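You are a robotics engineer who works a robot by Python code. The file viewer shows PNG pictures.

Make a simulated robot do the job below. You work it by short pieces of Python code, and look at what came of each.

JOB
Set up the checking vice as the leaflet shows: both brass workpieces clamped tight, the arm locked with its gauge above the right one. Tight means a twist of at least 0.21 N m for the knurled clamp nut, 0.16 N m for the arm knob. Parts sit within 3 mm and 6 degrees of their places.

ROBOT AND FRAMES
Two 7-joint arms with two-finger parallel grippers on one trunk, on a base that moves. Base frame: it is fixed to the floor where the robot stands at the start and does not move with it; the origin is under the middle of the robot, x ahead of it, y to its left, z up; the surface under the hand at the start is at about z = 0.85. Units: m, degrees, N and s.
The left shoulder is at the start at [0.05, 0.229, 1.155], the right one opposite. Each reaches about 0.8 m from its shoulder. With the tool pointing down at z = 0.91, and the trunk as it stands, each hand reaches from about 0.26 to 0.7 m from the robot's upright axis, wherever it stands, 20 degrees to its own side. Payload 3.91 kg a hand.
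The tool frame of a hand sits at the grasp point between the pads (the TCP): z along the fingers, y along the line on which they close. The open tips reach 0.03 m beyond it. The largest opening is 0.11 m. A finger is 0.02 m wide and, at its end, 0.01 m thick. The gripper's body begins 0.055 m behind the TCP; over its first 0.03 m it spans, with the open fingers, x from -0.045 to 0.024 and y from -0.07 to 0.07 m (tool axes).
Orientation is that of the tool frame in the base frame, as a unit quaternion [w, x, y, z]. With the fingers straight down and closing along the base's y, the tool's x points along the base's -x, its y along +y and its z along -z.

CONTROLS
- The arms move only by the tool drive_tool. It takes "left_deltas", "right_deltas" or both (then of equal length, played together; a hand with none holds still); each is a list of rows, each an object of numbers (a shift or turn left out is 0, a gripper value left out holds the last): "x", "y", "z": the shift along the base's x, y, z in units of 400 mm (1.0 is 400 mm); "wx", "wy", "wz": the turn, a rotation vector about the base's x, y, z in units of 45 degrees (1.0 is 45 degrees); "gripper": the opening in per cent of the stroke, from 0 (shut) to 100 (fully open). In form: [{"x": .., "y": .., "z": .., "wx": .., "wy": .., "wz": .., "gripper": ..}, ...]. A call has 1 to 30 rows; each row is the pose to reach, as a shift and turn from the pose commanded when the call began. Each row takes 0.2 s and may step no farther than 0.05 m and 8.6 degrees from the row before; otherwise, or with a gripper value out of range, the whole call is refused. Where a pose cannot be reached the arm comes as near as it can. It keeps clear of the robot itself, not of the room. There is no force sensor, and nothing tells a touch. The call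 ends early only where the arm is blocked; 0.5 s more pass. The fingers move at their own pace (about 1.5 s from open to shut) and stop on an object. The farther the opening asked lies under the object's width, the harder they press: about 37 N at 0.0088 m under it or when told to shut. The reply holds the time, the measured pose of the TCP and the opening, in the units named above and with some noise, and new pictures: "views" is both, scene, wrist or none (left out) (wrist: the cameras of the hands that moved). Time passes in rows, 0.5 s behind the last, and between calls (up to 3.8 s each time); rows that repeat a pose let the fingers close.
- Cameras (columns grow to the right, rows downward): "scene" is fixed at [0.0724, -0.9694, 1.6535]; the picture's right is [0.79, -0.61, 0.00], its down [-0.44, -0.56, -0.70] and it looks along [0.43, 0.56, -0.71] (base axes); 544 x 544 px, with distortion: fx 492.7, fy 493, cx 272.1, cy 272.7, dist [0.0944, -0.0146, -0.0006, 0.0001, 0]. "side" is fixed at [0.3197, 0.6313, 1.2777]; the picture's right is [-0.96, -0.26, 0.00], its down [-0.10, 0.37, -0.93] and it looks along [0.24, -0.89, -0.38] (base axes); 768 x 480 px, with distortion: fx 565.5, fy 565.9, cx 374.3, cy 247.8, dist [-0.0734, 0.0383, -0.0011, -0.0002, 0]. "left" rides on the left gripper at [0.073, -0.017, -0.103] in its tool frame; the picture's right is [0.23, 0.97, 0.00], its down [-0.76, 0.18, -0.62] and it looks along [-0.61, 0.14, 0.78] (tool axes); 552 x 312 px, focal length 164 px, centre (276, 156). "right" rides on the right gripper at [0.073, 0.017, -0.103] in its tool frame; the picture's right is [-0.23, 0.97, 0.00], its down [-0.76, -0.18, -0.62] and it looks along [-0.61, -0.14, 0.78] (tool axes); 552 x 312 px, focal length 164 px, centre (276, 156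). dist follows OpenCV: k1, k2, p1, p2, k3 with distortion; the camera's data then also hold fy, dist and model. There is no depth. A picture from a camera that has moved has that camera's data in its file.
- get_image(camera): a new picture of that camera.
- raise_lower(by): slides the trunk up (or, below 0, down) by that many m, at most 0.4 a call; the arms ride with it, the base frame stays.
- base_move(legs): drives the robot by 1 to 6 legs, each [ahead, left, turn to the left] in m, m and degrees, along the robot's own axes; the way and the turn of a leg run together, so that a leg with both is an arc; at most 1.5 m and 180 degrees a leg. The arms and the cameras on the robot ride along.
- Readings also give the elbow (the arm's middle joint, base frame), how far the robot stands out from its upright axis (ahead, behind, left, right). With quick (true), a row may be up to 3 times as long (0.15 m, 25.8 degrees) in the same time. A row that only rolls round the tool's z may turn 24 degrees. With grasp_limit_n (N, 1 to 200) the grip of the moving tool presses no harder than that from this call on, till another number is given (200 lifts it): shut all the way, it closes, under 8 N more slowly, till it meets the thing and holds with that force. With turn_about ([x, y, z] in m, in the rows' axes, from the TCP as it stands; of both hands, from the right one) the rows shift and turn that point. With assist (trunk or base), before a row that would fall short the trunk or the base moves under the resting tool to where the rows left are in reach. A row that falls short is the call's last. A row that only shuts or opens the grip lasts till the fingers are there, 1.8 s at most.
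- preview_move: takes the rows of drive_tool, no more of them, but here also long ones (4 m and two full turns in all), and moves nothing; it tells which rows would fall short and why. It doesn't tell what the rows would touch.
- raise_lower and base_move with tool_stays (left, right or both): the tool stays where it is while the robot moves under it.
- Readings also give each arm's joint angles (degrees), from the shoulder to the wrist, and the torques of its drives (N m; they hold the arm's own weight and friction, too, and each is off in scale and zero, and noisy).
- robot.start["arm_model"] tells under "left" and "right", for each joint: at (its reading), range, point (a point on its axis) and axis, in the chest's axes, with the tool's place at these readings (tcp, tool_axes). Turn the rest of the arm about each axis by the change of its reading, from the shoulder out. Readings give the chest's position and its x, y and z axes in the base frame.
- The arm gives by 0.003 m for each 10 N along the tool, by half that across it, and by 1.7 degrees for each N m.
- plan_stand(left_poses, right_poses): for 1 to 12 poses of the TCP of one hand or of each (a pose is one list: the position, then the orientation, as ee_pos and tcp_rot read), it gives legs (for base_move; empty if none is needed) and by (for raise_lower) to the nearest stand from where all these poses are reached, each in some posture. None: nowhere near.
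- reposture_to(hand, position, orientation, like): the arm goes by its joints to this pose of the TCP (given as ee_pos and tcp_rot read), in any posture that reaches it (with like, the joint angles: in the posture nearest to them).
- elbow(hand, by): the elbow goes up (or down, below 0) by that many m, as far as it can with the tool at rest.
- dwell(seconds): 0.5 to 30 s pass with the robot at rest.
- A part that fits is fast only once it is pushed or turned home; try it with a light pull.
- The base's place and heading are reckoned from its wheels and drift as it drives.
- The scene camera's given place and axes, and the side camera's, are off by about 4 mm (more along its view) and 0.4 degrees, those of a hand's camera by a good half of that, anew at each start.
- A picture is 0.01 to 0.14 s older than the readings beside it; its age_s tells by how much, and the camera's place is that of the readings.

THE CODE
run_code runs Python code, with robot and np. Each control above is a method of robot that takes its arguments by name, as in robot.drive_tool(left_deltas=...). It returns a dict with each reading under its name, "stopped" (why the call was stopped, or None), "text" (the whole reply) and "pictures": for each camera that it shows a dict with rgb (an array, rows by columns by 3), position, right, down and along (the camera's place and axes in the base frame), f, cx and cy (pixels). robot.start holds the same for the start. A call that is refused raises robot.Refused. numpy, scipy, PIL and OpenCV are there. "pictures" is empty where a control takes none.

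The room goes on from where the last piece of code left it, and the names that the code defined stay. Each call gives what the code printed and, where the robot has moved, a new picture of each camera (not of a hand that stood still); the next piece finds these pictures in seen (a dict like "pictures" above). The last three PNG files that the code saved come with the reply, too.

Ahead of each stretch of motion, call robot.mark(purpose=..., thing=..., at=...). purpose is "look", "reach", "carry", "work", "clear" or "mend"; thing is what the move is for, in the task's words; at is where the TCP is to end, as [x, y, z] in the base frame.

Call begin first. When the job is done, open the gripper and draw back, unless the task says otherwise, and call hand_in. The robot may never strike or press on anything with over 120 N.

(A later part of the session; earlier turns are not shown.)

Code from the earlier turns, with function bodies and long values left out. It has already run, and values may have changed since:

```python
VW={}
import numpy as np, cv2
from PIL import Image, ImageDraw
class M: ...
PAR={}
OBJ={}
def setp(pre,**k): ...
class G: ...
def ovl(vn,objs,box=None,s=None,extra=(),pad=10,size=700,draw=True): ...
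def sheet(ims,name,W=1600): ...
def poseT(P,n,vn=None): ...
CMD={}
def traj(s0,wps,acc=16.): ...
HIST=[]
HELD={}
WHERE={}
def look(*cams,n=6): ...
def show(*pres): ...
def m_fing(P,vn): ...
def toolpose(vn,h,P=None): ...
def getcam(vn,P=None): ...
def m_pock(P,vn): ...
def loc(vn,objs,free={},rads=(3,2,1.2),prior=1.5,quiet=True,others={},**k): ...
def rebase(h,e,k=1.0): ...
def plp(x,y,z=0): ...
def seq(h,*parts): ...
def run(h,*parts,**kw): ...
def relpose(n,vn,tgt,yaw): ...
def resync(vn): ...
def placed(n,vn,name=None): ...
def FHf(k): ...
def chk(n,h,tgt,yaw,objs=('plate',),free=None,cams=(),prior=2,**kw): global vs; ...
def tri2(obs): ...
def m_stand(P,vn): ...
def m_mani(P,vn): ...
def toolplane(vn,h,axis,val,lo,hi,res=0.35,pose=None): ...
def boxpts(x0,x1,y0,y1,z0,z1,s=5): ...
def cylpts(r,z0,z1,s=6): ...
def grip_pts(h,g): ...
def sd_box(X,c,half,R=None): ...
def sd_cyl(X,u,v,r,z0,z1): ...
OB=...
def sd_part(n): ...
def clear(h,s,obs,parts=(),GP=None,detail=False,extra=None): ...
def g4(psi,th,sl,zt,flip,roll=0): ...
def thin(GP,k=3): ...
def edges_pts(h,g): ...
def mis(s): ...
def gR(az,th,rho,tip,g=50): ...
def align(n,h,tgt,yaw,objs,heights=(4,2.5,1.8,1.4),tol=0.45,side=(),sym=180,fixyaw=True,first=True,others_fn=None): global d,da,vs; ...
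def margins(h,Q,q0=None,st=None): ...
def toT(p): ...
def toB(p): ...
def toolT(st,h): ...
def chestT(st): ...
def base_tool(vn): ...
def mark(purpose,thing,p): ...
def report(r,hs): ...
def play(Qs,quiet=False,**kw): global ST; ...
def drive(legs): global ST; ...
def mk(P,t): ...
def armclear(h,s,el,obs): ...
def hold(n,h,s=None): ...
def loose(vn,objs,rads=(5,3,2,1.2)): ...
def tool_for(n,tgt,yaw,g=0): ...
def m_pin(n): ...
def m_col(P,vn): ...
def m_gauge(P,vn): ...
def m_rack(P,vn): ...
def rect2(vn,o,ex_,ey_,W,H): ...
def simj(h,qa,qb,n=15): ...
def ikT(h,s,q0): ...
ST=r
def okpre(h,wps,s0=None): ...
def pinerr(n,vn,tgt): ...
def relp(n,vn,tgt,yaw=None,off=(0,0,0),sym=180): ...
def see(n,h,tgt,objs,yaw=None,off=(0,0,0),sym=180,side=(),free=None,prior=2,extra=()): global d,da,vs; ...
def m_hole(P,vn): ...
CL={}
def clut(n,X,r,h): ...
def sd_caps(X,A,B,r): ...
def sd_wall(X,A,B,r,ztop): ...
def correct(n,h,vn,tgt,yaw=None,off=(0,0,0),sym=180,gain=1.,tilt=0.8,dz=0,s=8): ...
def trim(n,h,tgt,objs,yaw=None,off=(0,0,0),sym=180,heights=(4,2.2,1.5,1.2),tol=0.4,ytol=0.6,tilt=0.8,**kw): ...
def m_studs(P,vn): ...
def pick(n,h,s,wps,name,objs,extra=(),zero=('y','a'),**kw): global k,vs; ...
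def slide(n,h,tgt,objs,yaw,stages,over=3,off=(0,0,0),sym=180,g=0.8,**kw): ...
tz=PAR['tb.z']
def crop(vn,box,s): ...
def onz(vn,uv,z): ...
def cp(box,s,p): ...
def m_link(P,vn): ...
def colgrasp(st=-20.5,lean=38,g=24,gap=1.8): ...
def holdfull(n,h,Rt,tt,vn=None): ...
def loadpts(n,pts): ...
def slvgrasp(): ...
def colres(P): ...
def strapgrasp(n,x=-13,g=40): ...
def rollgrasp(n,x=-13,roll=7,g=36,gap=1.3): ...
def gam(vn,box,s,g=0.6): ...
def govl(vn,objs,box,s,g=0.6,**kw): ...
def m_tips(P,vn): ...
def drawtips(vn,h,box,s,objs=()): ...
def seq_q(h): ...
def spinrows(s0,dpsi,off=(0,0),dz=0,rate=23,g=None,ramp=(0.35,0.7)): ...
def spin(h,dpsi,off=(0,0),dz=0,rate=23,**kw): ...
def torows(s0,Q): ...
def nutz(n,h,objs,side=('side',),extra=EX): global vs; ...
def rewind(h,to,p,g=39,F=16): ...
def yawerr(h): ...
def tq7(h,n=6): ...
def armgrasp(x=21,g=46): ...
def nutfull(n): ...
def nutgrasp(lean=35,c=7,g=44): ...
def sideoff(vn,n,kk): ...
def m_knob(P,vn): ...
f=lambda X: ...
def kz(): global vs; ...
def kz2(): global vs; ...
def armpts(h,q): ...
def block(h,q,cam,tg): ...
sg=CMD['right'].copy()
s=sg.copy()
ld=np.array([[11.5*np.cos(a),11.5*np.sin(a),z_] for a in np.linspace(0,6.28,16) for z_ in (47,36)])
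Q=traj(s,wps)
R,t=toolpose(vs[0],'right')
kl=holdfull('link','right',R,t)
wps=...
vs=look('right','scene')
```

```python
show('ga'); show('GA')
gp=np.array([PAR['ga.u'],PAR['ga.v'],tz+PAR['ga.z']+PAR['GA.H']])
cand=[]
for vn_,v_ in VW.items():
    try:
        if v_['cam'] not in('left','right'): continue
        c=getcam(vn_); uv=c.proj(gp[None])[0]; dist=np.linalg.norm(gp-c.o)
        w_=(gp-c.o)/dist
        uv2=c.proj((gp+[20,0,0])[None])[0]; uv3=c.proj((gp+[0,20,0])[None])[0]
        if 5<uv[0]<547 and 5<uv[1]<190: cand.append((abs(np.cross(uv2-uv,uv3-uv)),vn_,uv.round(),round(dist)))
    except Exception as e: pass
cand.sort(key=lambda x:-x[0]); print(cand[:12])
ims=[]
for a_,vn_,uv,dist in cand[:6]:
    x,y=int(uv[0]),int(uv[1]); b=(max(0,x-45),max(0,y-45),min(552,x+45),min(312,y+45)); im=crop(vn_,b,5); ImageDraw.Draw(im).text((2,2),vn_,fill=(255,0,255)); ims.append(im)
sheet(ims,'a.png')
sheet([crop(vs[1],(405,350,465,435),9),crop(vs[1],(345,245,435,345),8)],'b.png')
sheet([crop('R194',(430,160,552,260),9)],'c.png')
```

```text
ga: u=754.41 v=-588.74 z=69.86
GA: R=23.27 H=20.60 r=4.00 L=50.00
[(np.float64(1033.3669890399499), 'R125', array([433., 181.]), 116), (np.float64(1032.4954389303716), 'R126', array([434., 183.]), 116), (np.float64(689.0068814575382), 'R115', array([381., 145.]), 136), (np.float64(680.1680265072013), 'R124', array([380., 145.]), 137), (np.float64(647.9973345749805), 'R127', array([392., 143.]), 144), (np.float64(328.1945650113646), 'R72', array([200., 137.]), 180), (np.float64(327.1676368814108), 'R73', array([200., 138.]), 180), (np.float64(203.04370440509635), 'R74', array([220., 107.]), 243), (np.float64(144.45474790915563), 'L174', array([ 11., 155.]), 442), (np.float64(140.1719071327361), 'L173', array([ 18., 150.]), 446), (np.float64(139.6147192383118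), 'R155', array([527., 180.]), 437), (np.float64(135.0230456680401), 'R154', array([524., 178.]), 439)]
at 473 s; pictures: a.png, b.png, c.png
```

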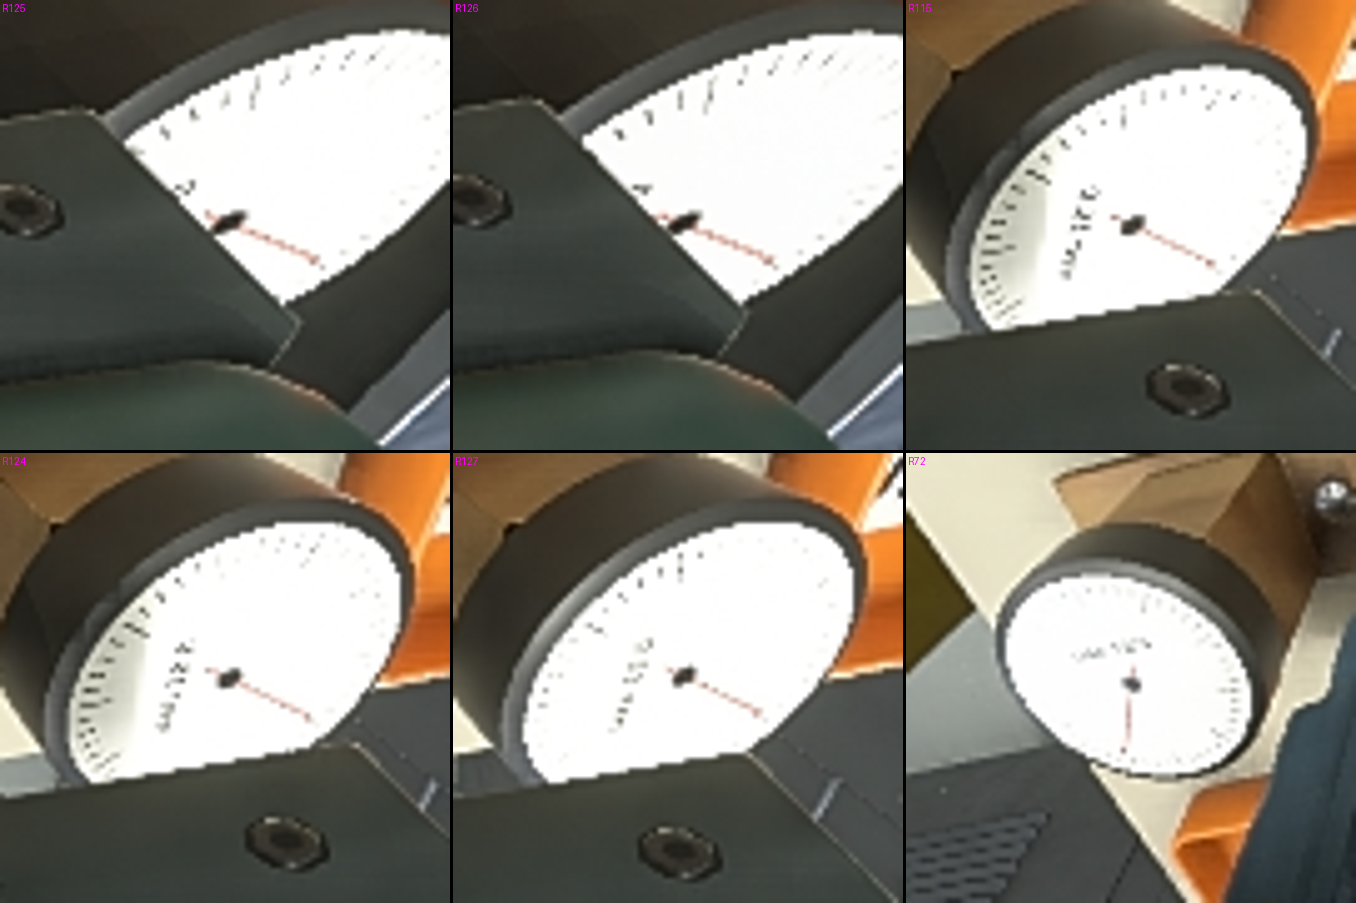

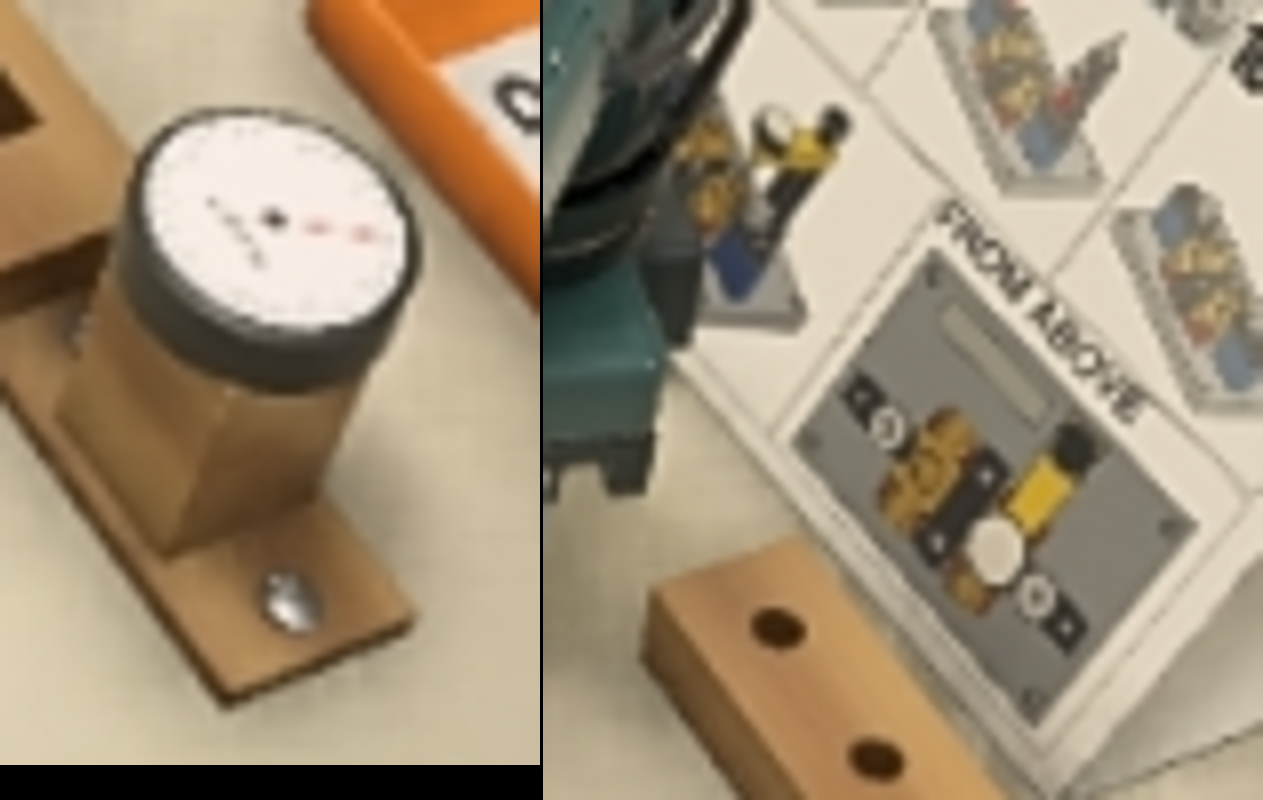

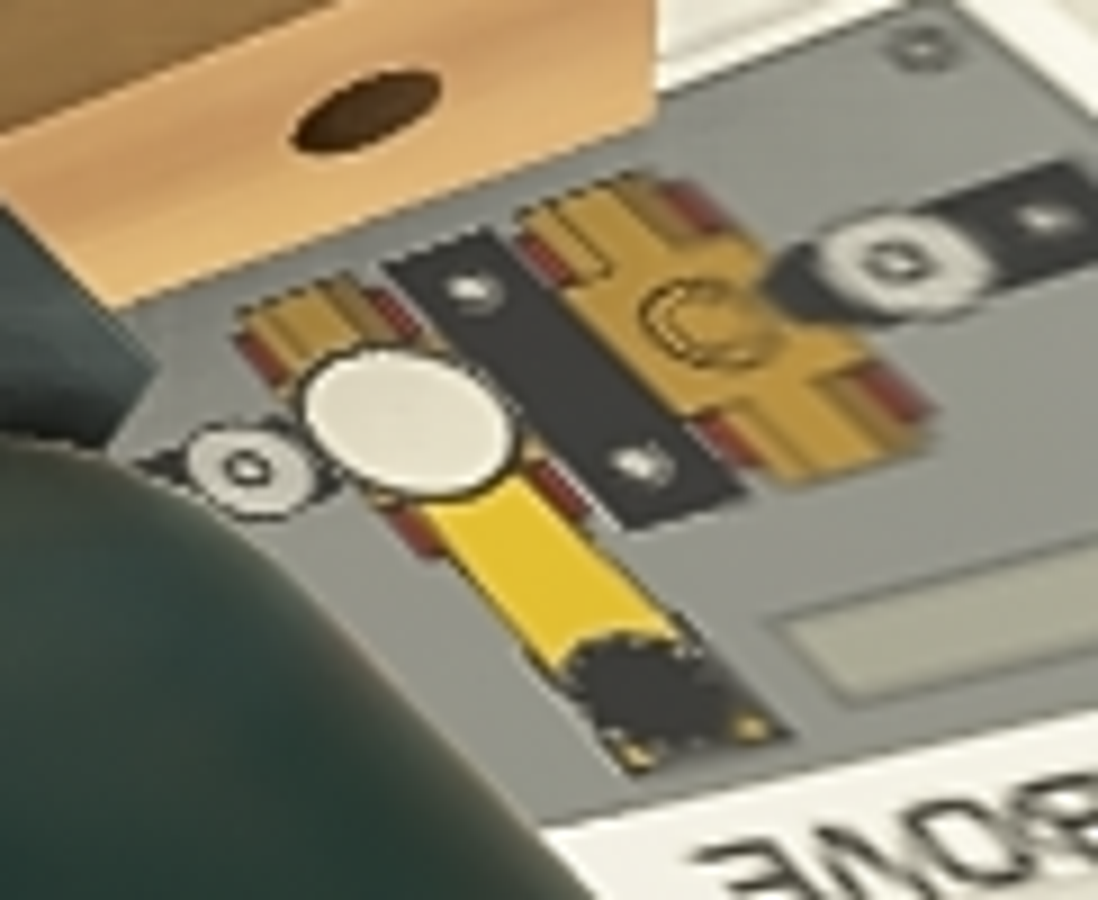

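```python
zt=940.5
def cpx(vn,xy,idx):
    uv=[c for c in cand if c[1]==vn][0][2]; x,y=int(uv[0]),int(uv[1]); b=(max(0,x-45),max(0,y-45))
    return (b[0]+(xy[0]-453*(idx%3))/5-.5,b[1]+(xy[1]-453*(idx//3))/5-.5)
for vn_,idx,c0,nd,l0,l1 in (('R115',2,(1132,225),(1215,265),(1092,190),(1066,278)),('R72',5,(1132,684),(1126,752),(1150,642),(1073,657))):
    P_=[onz(vn_,cpx(vn_,p,idx),zt) for p in (c0,nd,l0,l1)]
    print(vn_,P_[0].round(1),'needle az',np.degrees(np.arctan2(*(P_[1]-P_[0])[1::-1])).round(1),'label runs az',np.degrees(np.arctan2(*(P_[3]-P_[2])[1::-1])).round(1))
s0=CMD['right'].copy(); s0[2]-=3.4; s0[6]=32
for psi in (-15,0):
    wps=[dict(z=965,r=25,s=25),dict(u=754.4,v=-588.7,z=1000,a=psi,g=66,r=14),dict(z=984,s=12)]
    okpre('right',wps,s0); Q=traj(s0,wps)
    print(len(Q),sorted((clear('right',q,['clutter','leaflet','plate','rack','ga','vice'],detail=1)[0][::-1] for q in Q))[:3])
    s=Q[-1].copy(); s[2]=953; print(clear('right',s,['clutter','leaflet','rack'],detail=3))
    st=np.array([530,-237.8,1032,psi,0,0,50.]); mm=margins('right',traj(s,[dict(z=1060),dict(u=530,v=-237.8,z=1130),dict(z=1032)])); print('end q',mm[-1][0].round(),'margin',min(m[2] for m in mm),'elbow',mm[-1][3].round())
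    print('scene block',block('right',mm[-1][0],vs[1],[np.array([530,-237.8,998.])]),block('right',mm[-6][0],vs[1],[np.array([530,-237.8,998.])]))
```

```text
R115 [ 754.3 -588.3  940.5] needle az -34.9 label runs az -92.0
R72 [ 754.7 -588.8  940.5] needle az -33.6 label runs az -91.9
preview: every row is in reach | my margin 30 err 0.0 end q [ 82.  42. -89.  53.  88. -83.  26.]
11 [(14.7, ('fing', 'ga')), (20.7, ('fing', 'ga')), (22.5, ('fing', 'ga'))]
[(('fing', 'rack'), 11.7), (('body', 'rack'), 87.0), (('fing', 'clutter'), 90.3)]
end q [  98.   23. -103.  113.   93.  -78.  105.] margin 23.137980929057278 elbow [ 508. -532. 1281.]
scene block [12.] [41.]
preview: every row is in reach | my margin 30 err 0.0 end q [ 82.  42. -89.  53.  88. -83.  11.]
11 [(14.7, ('fing', 'ga')), (20.7, ('fing', 'ga')), (22.5, ('fing', 'ga'))]
[(('fing', 'rack'), 15.3), (('fing', 'clutter'), 84.2), (('body', 'rack'), 87.0)]
end q [  98.   23. -102.  113.   93.  -79.   90.] margin 23.232210834322018 elbow [ 508. -532. 1280.]
scene block [11.] [41.]
at 473 s; pictures: scene, side
```

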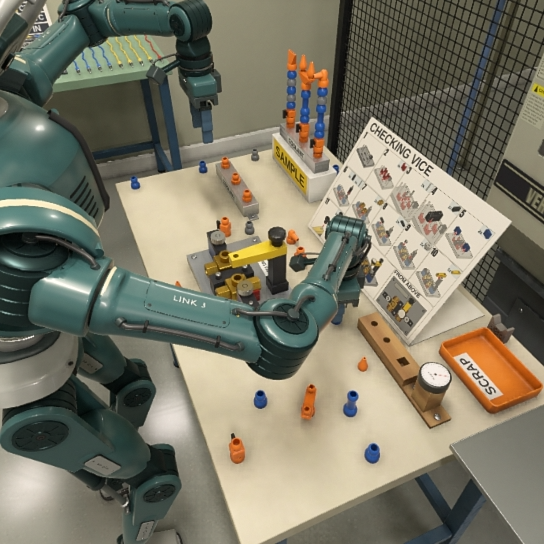

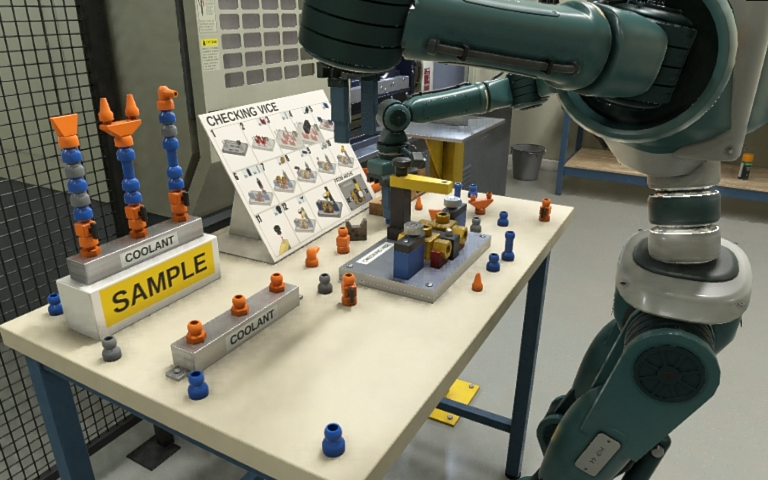

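```python
run('right',[dict(dz=-3.2,dv=0.8,s=3)],dict(g=32),quiet=True)
HELD.pop('link',None); WHERE['link']='link'
wps=[dict(z=965,r=25,s=25),dict(u=754.4,v=-588.7,z=1000,a=0,g=66,r=14),dict(z=984,s=12)]
assert okpre('right',wps)
mark('reach','dial gauge',[754.4,-588.7,953])
run('right',wps,grasp_limit_n=200)
vs=look('right','side','scene')
sheet([ovl(vs[0],['ga','rack'],box=(126,0,476,200),s=4)],'a.png')
sheet([govl(vs[2],['link'],(315,290,365,340),10)],'b.png')
```

```text
preview: every row is in reach | my margin 30 err 0.0 end q [ 82.  43. -89.  53.  88. -83.  11.]
right cmd [ 754.4 -588.7  984.     0.     0.     0.    66. ] err [-0.1 -0.2 -2.3 -0.1 -0.1  0.1] grip 65.9 q [77.3, 41.9, -78.0, 52.2, 80.5, -86.9, 10.1] tq [15.28, 1.9, 4.84, 1.26, -0.05, 0.06, 0.02] elbow [ 460. -624. 1192.]
t 476.8 chest [ 166. -202. 1242.] stopped None {"right joints allow a turn about the tool's z of": [160.0, -180.0]}
R196 cam-based tool - cmd [-0.09 -0.32 -1.68 -0.24  0.08  0.18]
at 477 s; pictures: scene, right, side, a.png, b.png
```

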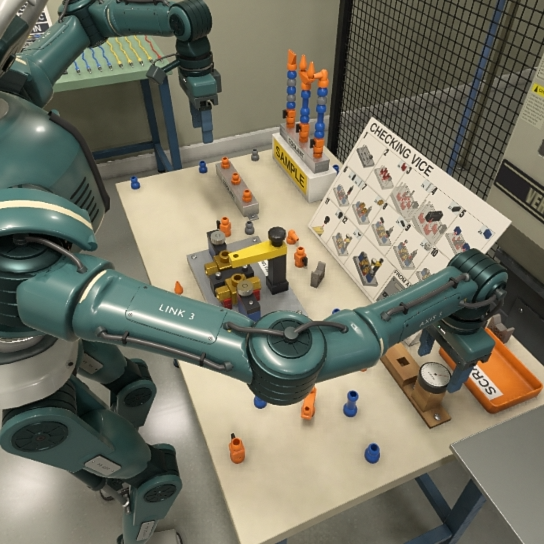

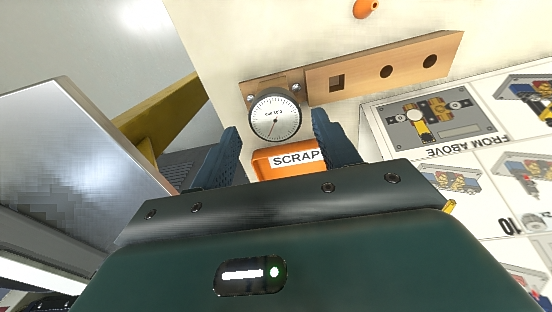

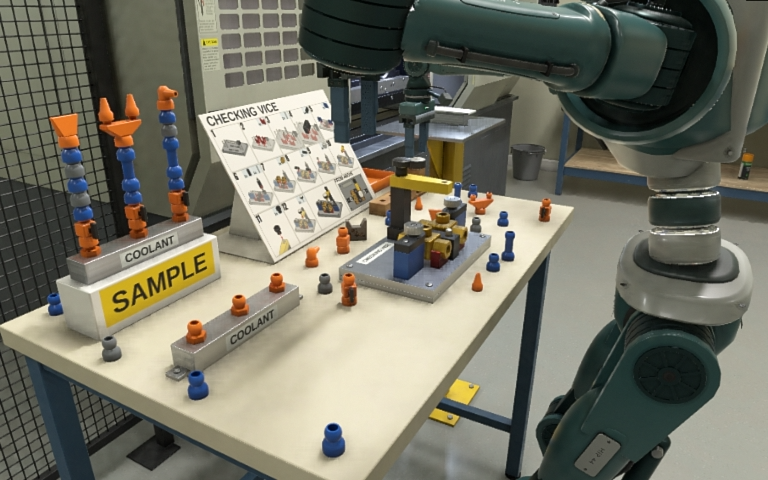

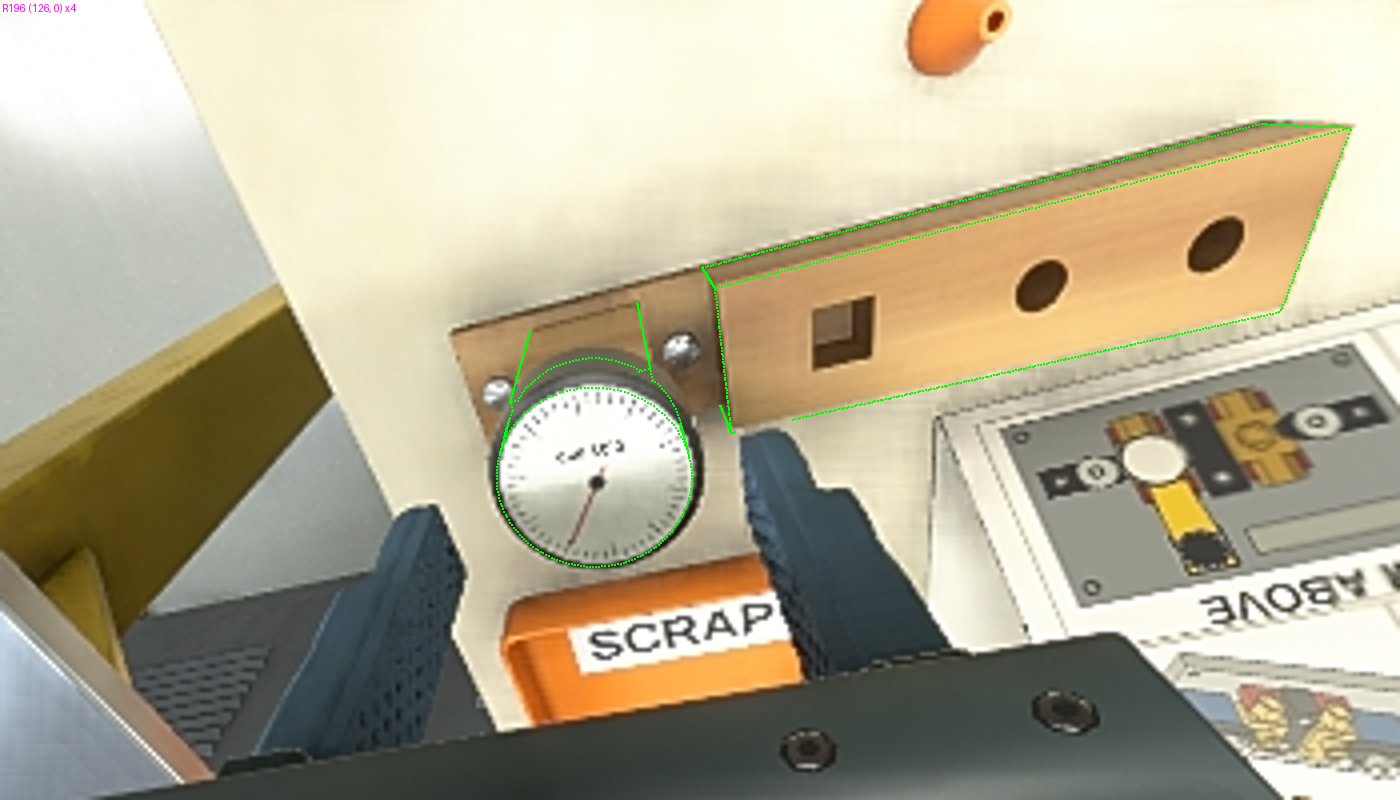

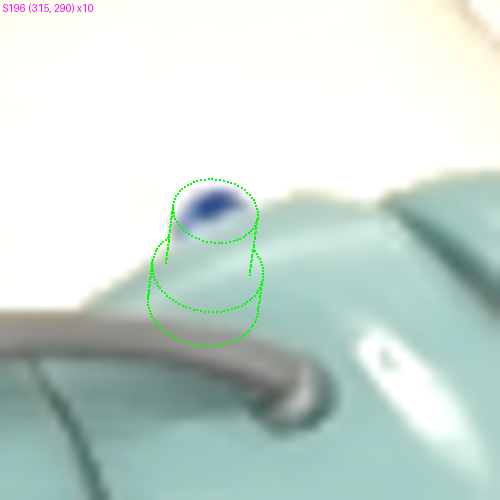

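```python
def m_gauge(P,vn):
    p=G(P,'GA'); m=M()   # origin at the underside of the head
    m.cylinder(0,0,p.R,0,p.Hc,top=False); m.circle((0,0,p.H),p.rd); m.cylinder(0,0,p.r,-p.L,0,top=False); return m.at(*poseT(P,'ga',vn))
OBJ['ga']=m_gauge; setp('GA',R=25.2,rd=23.2,Hc=19.5); PAR['ga.ty']=0; PAR['ga.tx']=0
e=loc(vs[0],['ga','rack','table'],{'ga.u':1,'ga.v':1,'ga.z':1,'GA.R':1,'GA.rd':0.5,'GA.H':1,'GA.Hc':1},others={vs[2]:['ga'],'S195':['ga'],'R115':['ga'],'R72':['ga']},prior=2,quiet=False)
show('RK')
sheet([govl(vs[0],['ga'],(240,80,312,152),10),govl('S195',['ga'],(410,352,460,412),12)],'a.png')
```

```text
R196/ga n200 e0.16 R196/rack n611 e0.17 R196/table n161 e0.36 S196/ga n195 e0.39 S195/ga n228 e0.34 R115/ga n120 e0.32 R72/ga n209 e0.36
R196: tx=0.79(0.11) ty=-0.36(0.10) tz=1.51(0.12) rx=-0.24(0.04) ry=-0.01(0.06) rz=-0.02(0.03) 
ga: u=754.74(0.07) v=-588.60(0.06) z=71.78(0.15) 
GA: R=25.66(0.06) rd=23.18(0.04) H=19.66(0.15) Hc=19.50(1.00) 
R196 tool - cmd [ 0.7  -0.68 -0.17 -0.26  0.07 -0.06]
RK: u=755.11 v=-499.86 a=-0.21 w=43.86 y0=111.03 y1=-48.66 y2=-135.00 H=28.94 gy=-88.60 gw=35.57 gH=71.00 b=5.00
at 477 s; pictures: a.png
```

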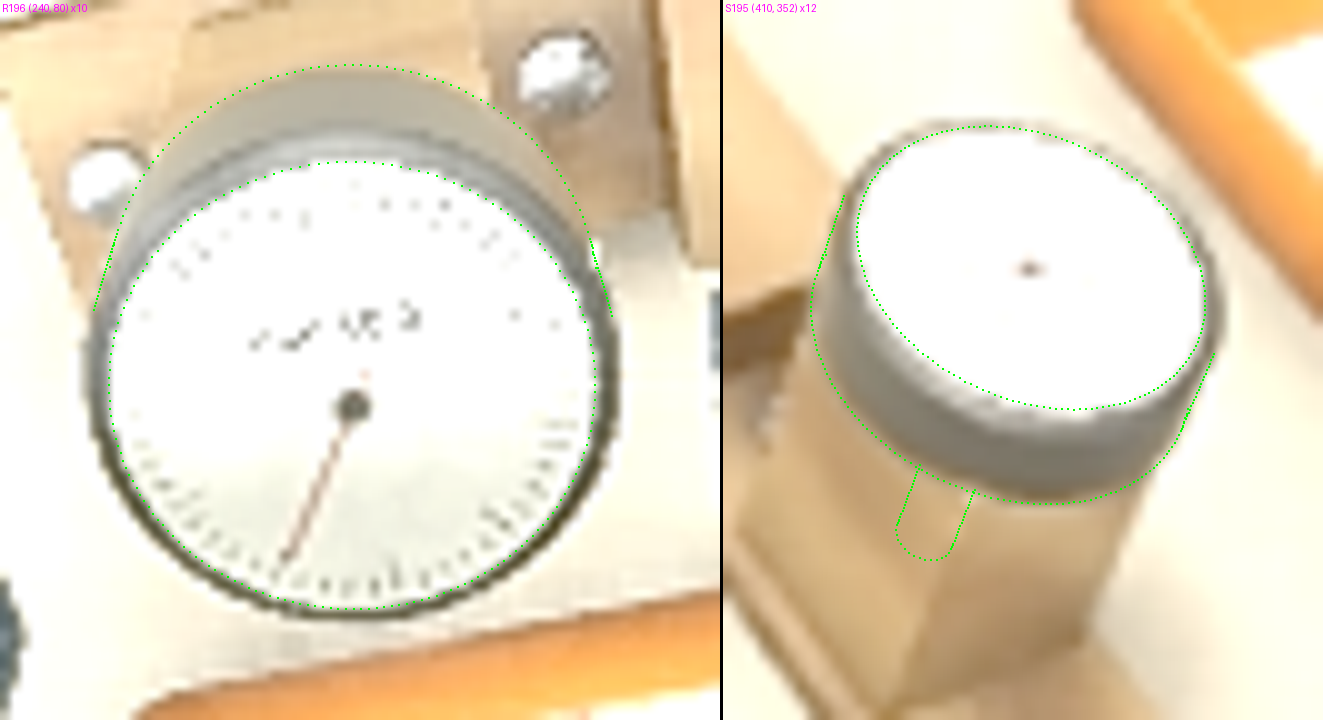

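```python
s=np.array([754.2,-588.1,955.,0.2,0,0,62])
mark('reach','dial gauge',s)
run('right',[dict(p=s[:3],g=62,s=16)],dict(g=0),grasp_limit_n=200)
vs=look('right','scene')
loc(vs[0],['rack','table','ga'],{'ga.u':0.5,'ga.v':0.5,'ga.z':0.2},prior=2,others={vs[1]:['ga']},quiet=False)
R,t=toolpose(vs[0],'right'); k=holdfull('ga','right',R,t); show(k); resync(vs[0])
sheet([govl(vs[0],['ga','rack'],(215,85,345,195),7)],'a.png')
```

```text
right cmd [ 754.2 -588.1  955.     0.     0.     0.     0. ] err [ 1.2  1.6 -1.5 -0.1 -0.2  0. ] grip 51.1 q [74.3, 41.1, -77.9, 51.0, 79.8, -83.7, 9.8] tq [15.73, 2.64, 5.23, 1.03, 0.07, 0.01, -0.04] elbow [ 454. -617. 1178.]
t 478.7 chest [ 166. -202. 1242.] stopped None {"right joints allow a turn about the tool's z of": [160.0, -180.0]}
R197 cam-based tool - cmd [ 0.38  1.42 -2.07 -0.15 -0.07  0.11]
R197/rack n583 e0.17 R197/table n133 e0.24 R197/ga n207 e0.19 S197/ga n144 e0.37
R197: tx=-0.95(0.11) ty=-1.41(0.12) tz=1.25(0.09) rx=-0.25(0.04) ry=0.02(0.06) rz=-0.15(0.03) 
ga: u=754.86(0.12) v=-588.14(0.11) z=71.64(0.14) 
R197 tool - cmd [-0.57  0.01 -0.82 -0.29 -0.05 -0.13]
hga_197: x=-1.20 y=0.03 z=32.59 ty=0.05 tx=-0.13 a=0.29
at 479 s; pictures: scene, right, side, a.png
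```

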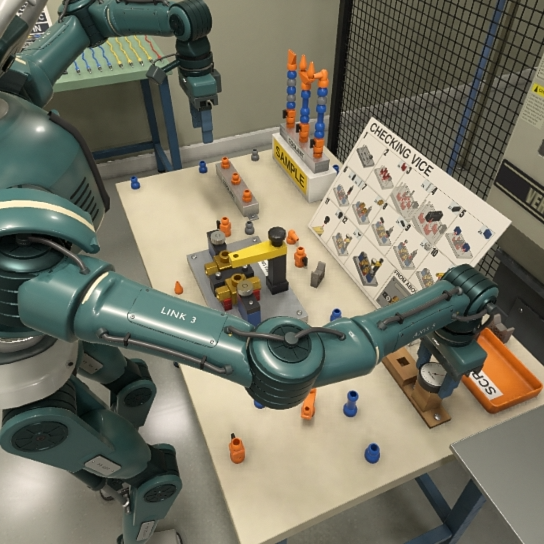

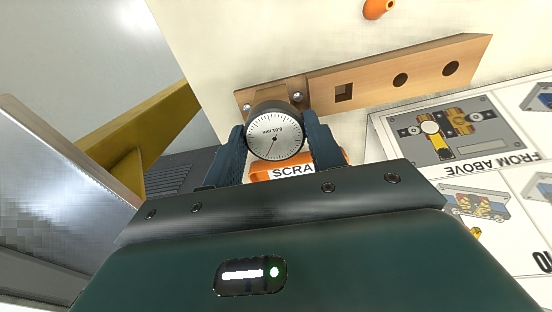

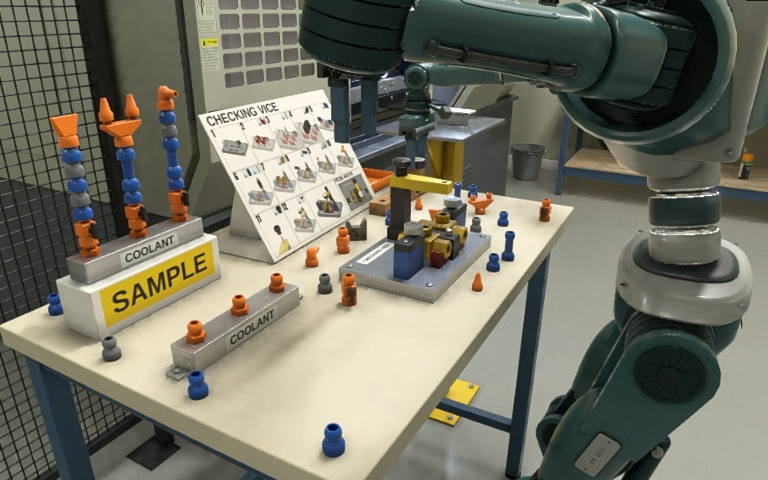

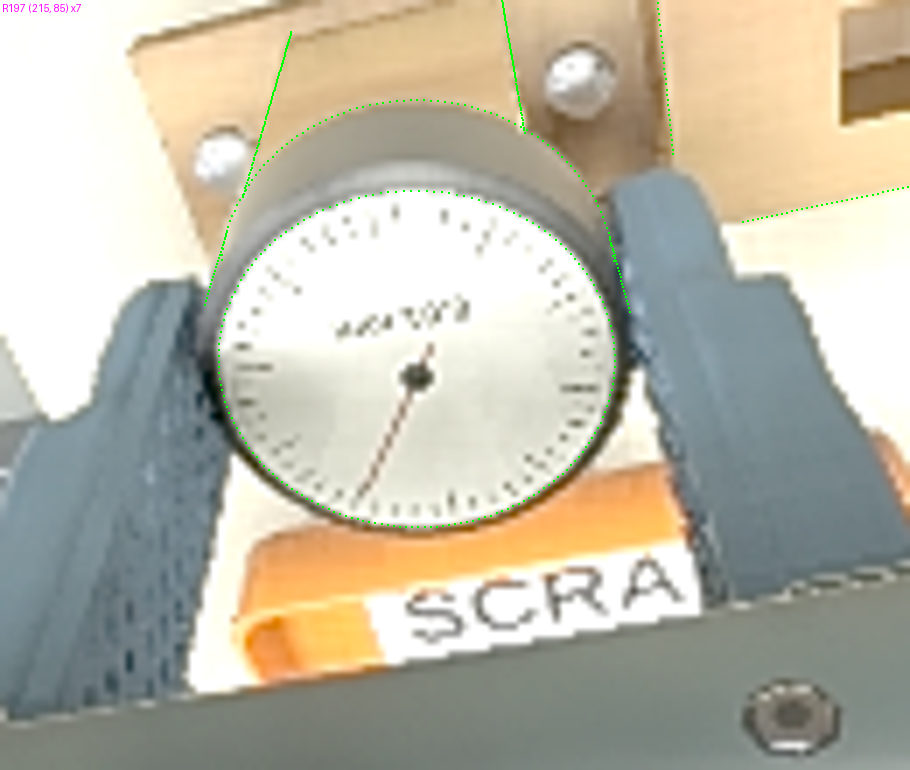

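```python
mark('carry','dial gauge',[529.5,-237.8,1031])
run('right',[dict(dz=20,s=10,vc=10),dict(dz=65,s=18)])
vs=look('right','side','scene')
loc(vs[0],['rack','table'],{},extra=['ga'],prior=2)
sheet([govl(vs[1],['ga'],(390,105,445,185),9),govl(vs[2],['ga'],(410,320,480,400),9)],'a.png')
sheet([govl(vs[1],['ga'],(390,105,445,185),9,draw=False),govl(vs[2],['ga'],(410,320,480,400),9,draw=False)],'b.png')
sheet([govl(vs[0],['ga','rack'],(215,55,345,175),7)],'c.png')
```

```text
right cmd [ 753.6 -588.1 1039.2    0.     0.     0.     0. ] err [-1.8  0.8  1.1 -0.2 -0.2  0. ] grip 0.3 q [82.0, 43.6, -76.4, 55.8, 80.7, -93.2, 11.8] tq [15.65, 0.83, 5.39, 0.61, 0.04, -0.1, -0.07] elbow [ 453. -629. 1214.]
t 480.5 chest [ 165. -202. 1246.] stopped None {"right joints allow a turn about the tool's z of": [160.0, -180.0]}
R198 cam-based tool - cmd [-2.04  0.5   1.34 -0.36 -0.11 -0.01]
R198 tool - cmd [-1.48 -0.06  2.02 -0.32 -0.15 -0.03]
at 481 s; pictures: scene, right, side, a.png, b.png, c.png
```

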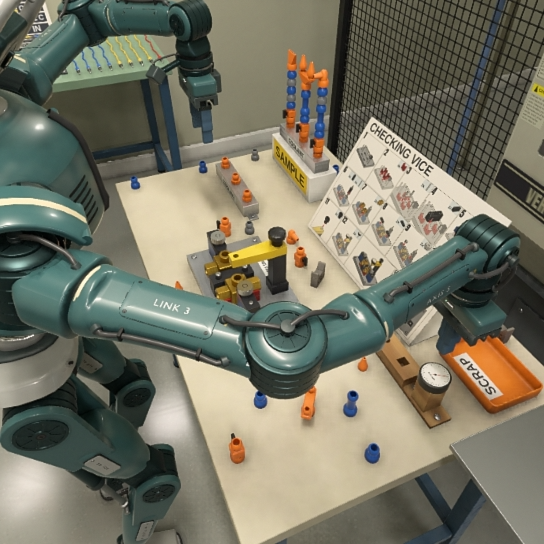

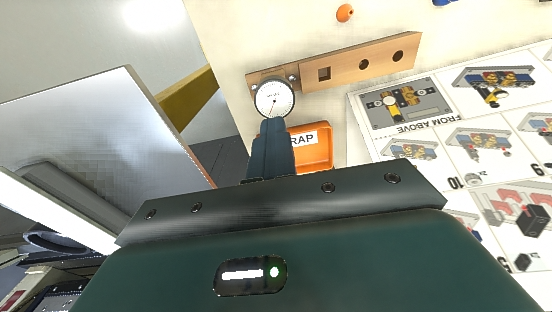

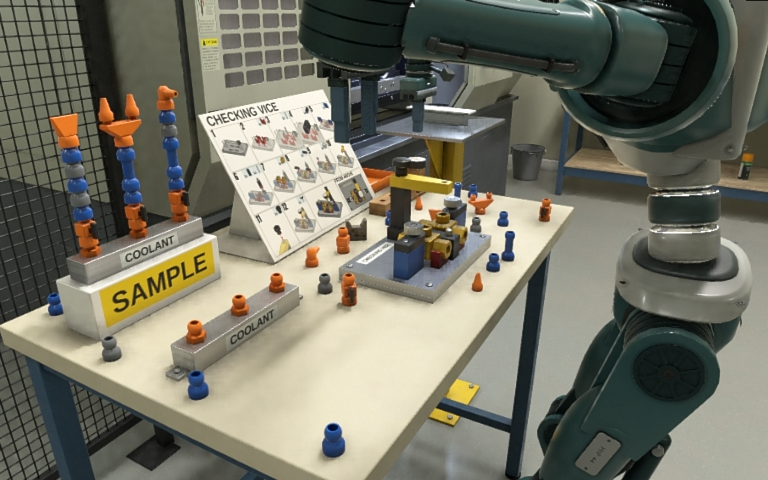

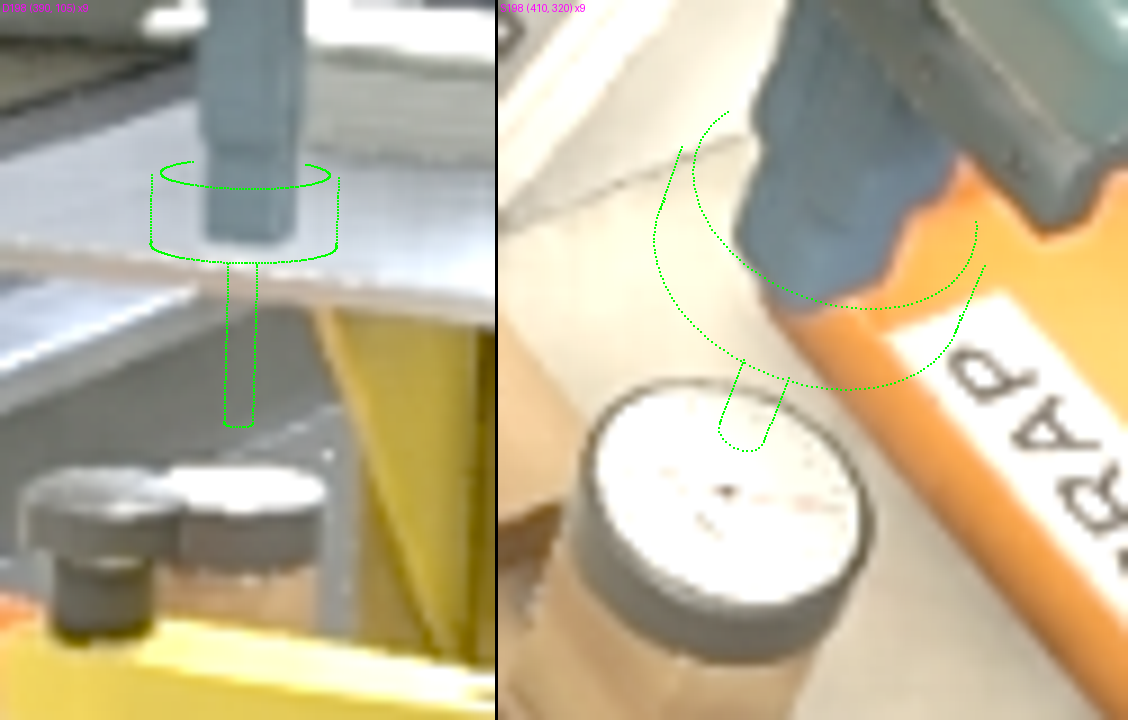

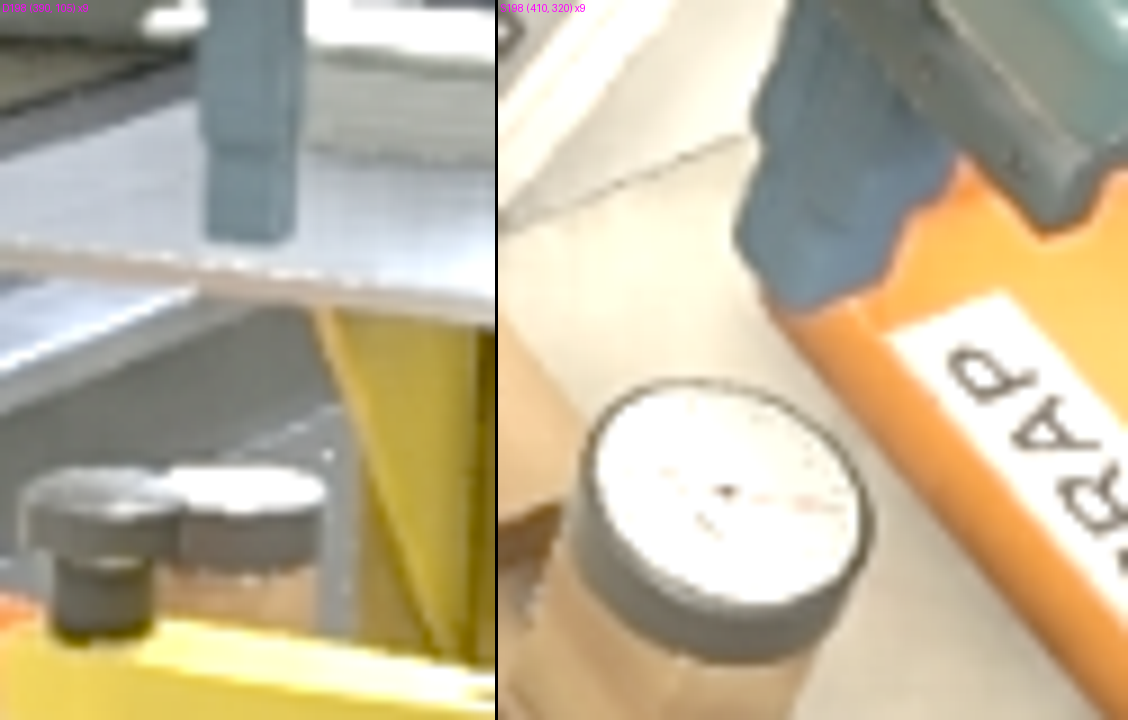

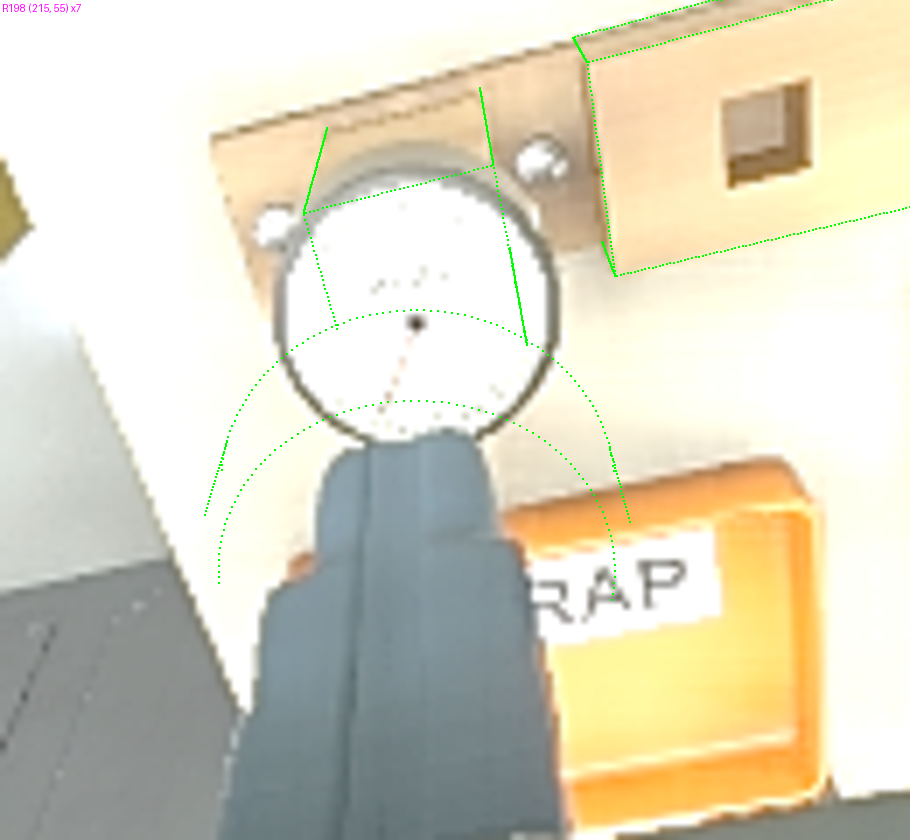

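```python
HELD.pop('ga',None)
for v_ in vs: VW[v_]['held']={}
old={q:PAR['ga.'+q] for q in 'uvz'}
loc(vs[0],['rack','table','ga'],{'ga.u':1,'ga.v':1,'ga.z':1},prior=2,others={vs[2]:['ga'],vs[1]:['ga']},extra=['knob','arm'],quiet=False); print(old)
def dial(vn,N=300):
    c=getcam(vn); xs=np.linspace(-27,27,N); U,V=np.meshgrid(xs,xs)
    X=np.stack([PAR['ga.u']-V.ravel(),PAR['ga.v']-U.ravel(),np.full(N*N,tz+PAR['ga.z']+PAR['GA.H'])],1); uv=c.proj(X).astype(np.float32).reshape(N,N,2)
    import cv2; return cv2.remap(VW[vn]['rgb'],uv[...,0],uv[...,1],cv2.INTER_CUBIC)
def needle(vn):
    im=dial(vn).astype(float); red=np.clip(im[...,0]-(im[...,1]+im[...,2])/2-4,0,None); xs=np.linspace(-27,27,300); U,V=np.meshgrid(xs,xs); rr=np.hypot(U,V)
    az=np.degrees(np.arctan2(-U,-V)); m=(rr>7)&(rr<17)&(abs(az+34)<20); w=red*m
    P_=np.stack([U[m],V[m]],1); w=w[m]**2; mu=(P_*w[:,None]).sum(0)/w.sum(); return np.degrees(np.arctan2(-mu[0],-mu[1]))
ims=[]
for v_ in ('R196','R197','R198','S195','S198'):
    print(v_,needle(v_).round(2)); ims.append(Image.fromarray(dial(v_)))
sheet(ims,'a.png')
for c_,r_ in HIST[-3:]: print(r_['time'] if 'time' in r_ else '', r_['text'][:900],'\n')
```

```text
R198/rack n601 e0.16 R198/table n187 e0.28 R198/ga n179 e0.15 S198/ga n228 e0.27 D198/ga n178 e0.33
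R198: tx=0.50(0.23) ty=-0.47(0.22) tz=0.66(0.18) rx=-0.04(0.06) ry=-0.05(0.08) rz=0.03(0.04) 
ga: u=754.45(0.15) v=-588.97(0.12) z=71.06(0.20) 
R198 tool - cmd [-1.54  0.03  2.   -0.33 -0.16 -0.05]
{'u': np.float64(754.8610594507968), 'v': np.float64(-588.1381145527931), 'z': np.float64(71.63884277561678)}
R196 -32.05
R197 -30.49
R198 -33.87
S195 -33.49
S198 -33.8
 clock: 476.8
left_ee_pos: [0.5517, -0.1125, 1.1505]
left_tcp_rot: [-0.004, 0.115, 0.993, 0.001]
left_grip_width: 0.0601
left_joint angles: [101.7, 54.7, -84.7, 115.2, 102.9, -100.7, 61.7]
left_joint torques: [11.16, -1.36, 5.1, -2.07, 0.36, 0.04, -0.01]
left_elbow: [0.4601, 0.1657, 1.2828]
right_ee_pos: [0.6028, -0.751, 0.9817]
right_tcp_rot: [0.001, 0.116, 0.993, 0.001]
right_grip_width: 0.0659
right_joint angles: [77.3, 41.9, -78.0, 52.2, 80.5, -86.9, 10.1]
right_joint torques: [15.28, 1.9, 4.84, 1.26, -0.05, 0.06, 0.02]
right_elbow: [0.3084, -0.7181, 1.1923]
right joints allow a turn about the tool's z of: [160.0, -180.0]
trunk travel left (down, up): [-0.463, 0.04]
robot x, y, heading: [0.1176, -0.2413, -12.9]
stands out: [0.633, 0.295, 0.533, 0.485]
chest position: [0.1189, -0.2391, 1.2419]
chest axes: [[0.9749, -0.2228, -0.0001], [0.2228, 0.9749, -0.0001], [0.0001, 0.0, 1.0]] 

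 clock: 478.7
left_ee_pos: [0.5516, -0.1126, 1.1505]
left_tcp_rot: [-0.004, 0.115, 0.993, 0.001]
left_grip_width: 0.0601
left_joint angles: [101.7, 54.7, -84.7, 115.2, 102.9, -100.7, 61.7]
left_joint torques: [11.07, -0.74, 5.32, -2.2, 0.36, 0.05, -0.01]
left_elbow: [0.4601, 0.1657, 1.2828]
right_ee_pos: [0.6044, -0.749, 0.9535]
right_tcp_rot: [0.002, 0.116, 0.993, 0.0]
right_grip_width: 0.0511
right_joint angles: [74.3, 41.1, -77.9, 51.0, 79.8, -83.7, 9.8]
right_joint torques: [15.73, 2.64, 5.23, 1.03, 0.07, 0.01, -0.04]
right_elbow: [0.3037, -0.7099, 1.1778]
right joints allow a turn about the tool's z of: [160.0, -180.0]
trunk travel left (down, up): [-0.463, 0.04]
robot x, y, heading: [0.1176, -0.2413, -12.9]
stands out: [0.631, 0.295, 0.533, 0.482]
chest position: [0.1188, -0.2392, 1.2419]
chest axes: [[0.9749, -0.2228, 0.0], [0.2228, 0.9749, 0.0], [0.0, 0.0, 1.0]] 

 clock: 480.5
left_ee_pos: [0.5516, -0.1126, 1.1506]
left_tcp_rot: [-0.004, 0.115, 0.993, 0.001]
left_grip_width: 0.0601
left_joint angles: [101.3, 54.8, -84.9, 115.4, 102.5, -100.3, 61.7]
left_joint torques: [11.34, -0.77, 5.26, -2.1, 0.34, 0.07, -0.01]
left_elbow: [0.46, 0.1655, 1.2836]
right_ee_pos: [0.6008, -0.7489, 1.0403]
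right_tcp_rot: [0.002, 0.117, 0.993, 0.0]
right_grip_width: 0.0003
right_joint angles: [82.0, 43.6, -76.4, 55.8, 80.7, -93.2, 11.8]
right_joint torques: [15.65, 0.83, 5.39, 0.61, 0.04, -0.1, -0.07]
right_elbow: [0.3003, -0.7205, 1.2137]
right joints allow a turn about the tool's z of: [160.0, -180.0]
trunk travel left (down, up): [-0.463, 0.04]
robot x, y, heading: [0.1176, -0.2413, -12.9]
stands out: [0.63, 0.295, 0.533, 0.493]
chest position: [0.1182, -0.2392, 1.246]
chest axes: [[0.9749, -0.2228, 0.0001], [0.2228, 0.9749, 0.0], [-0.0001, 0.0, 1.0]]
at 481 s; pictures: a.png
```

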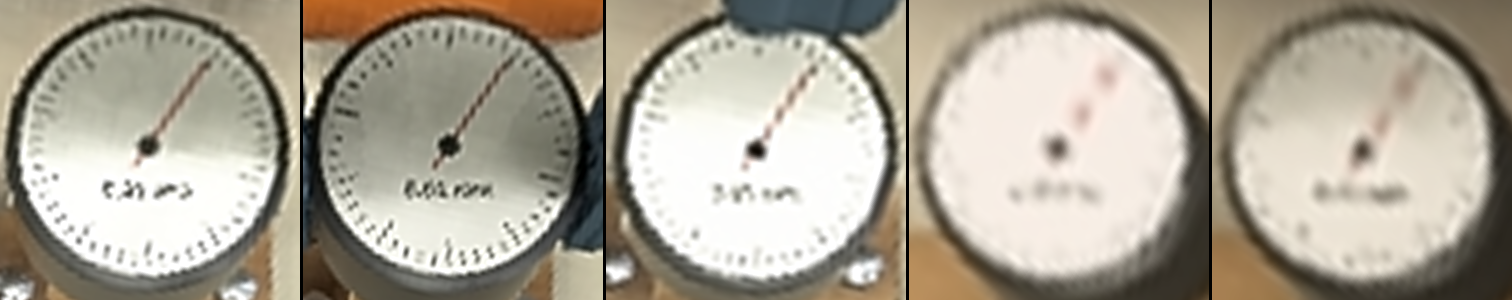

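```python
s=np.array([754.5,-588.7,943.,0.25,0.1,0,62])
print(clear('right',s,['rack','clutter','leaflet'],detail=2))
mark('mend','dial gauge that slipped from the fingers',s)
Q=traj(CMD['right'],[dict(p=[s[0],s[1],990],a=0.25,ty=0.1,s=10)]); Q[:,6]=62; print(len(Q))
play({'right':Q},quiet=True); print(ST['right_grip_width'])
assert ST['right_grip_width']>0.059
run('right',[dict(z=s[2],s=16)])
vs=look('right','scene')
loc(vs[0],['rack','table','ga'],{'ga.u':0.7,'ga.v':0.7,'ga.z':0.3},prior=2,others={vs[1]:['ga']},quiet=False)
R,t=toolpose(vs[0],'right'); print('gauge in tool',R.T@(poseT(PAR,'ga',vs[0])[1]-t))
sheet([govl(vs[0],['ga','rack'],(215,85,345,205),7)],'a.png')
```

```text
[(('fing', 'rack'), 13.0), (('body', 'rack'), 77.0)]
6
0.0614
right cmd [ 754.5 -588.7  943.     0.2    0.1    0.    62. ] err [ 0.6  0.7  1.1 -0.1 -0.3  0.1] grip 61.4 q [73.6, 40.3, -78.7, 49.3, 80.2, -82.1, 8.8] tq [15.45, 2.58, 5.07, 1.0, -0.04, 0.03, -0.01] elbow [ 458. -616. 1179.]
t 483.5 chest [ 165. -202. 1246.] stopped None {"right joints allow a turn about the tool's z of": [160.0, -180.0]}
R199 cam-based tool - cmd [ 0.63  1.26  1.03 -0.29 -0.26  0.16]
R199/rack n573 e0.17 R199/table n123 e0.22 R199/ga n208 e0.16 S199/ga n151 e0.36
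R199: tx=0.09(0.11) ty=-1.23(0.10) tz=1.26(0.09) rx=-0.29(0.04) ry=0.07(0.06) rz=-0.00(0.03) 
ga: u=754.55(0.12) v=-589.05(0.10) z=71.39(0.15) 
R199 tool - cmd [ 0.72  0.03  2.29 -0.29 -0.19 -0.12]
gauge in tool [ 0.7063 -0.3308 23.9489]
at 483 s; pictures: scene, right, side, a.png
```

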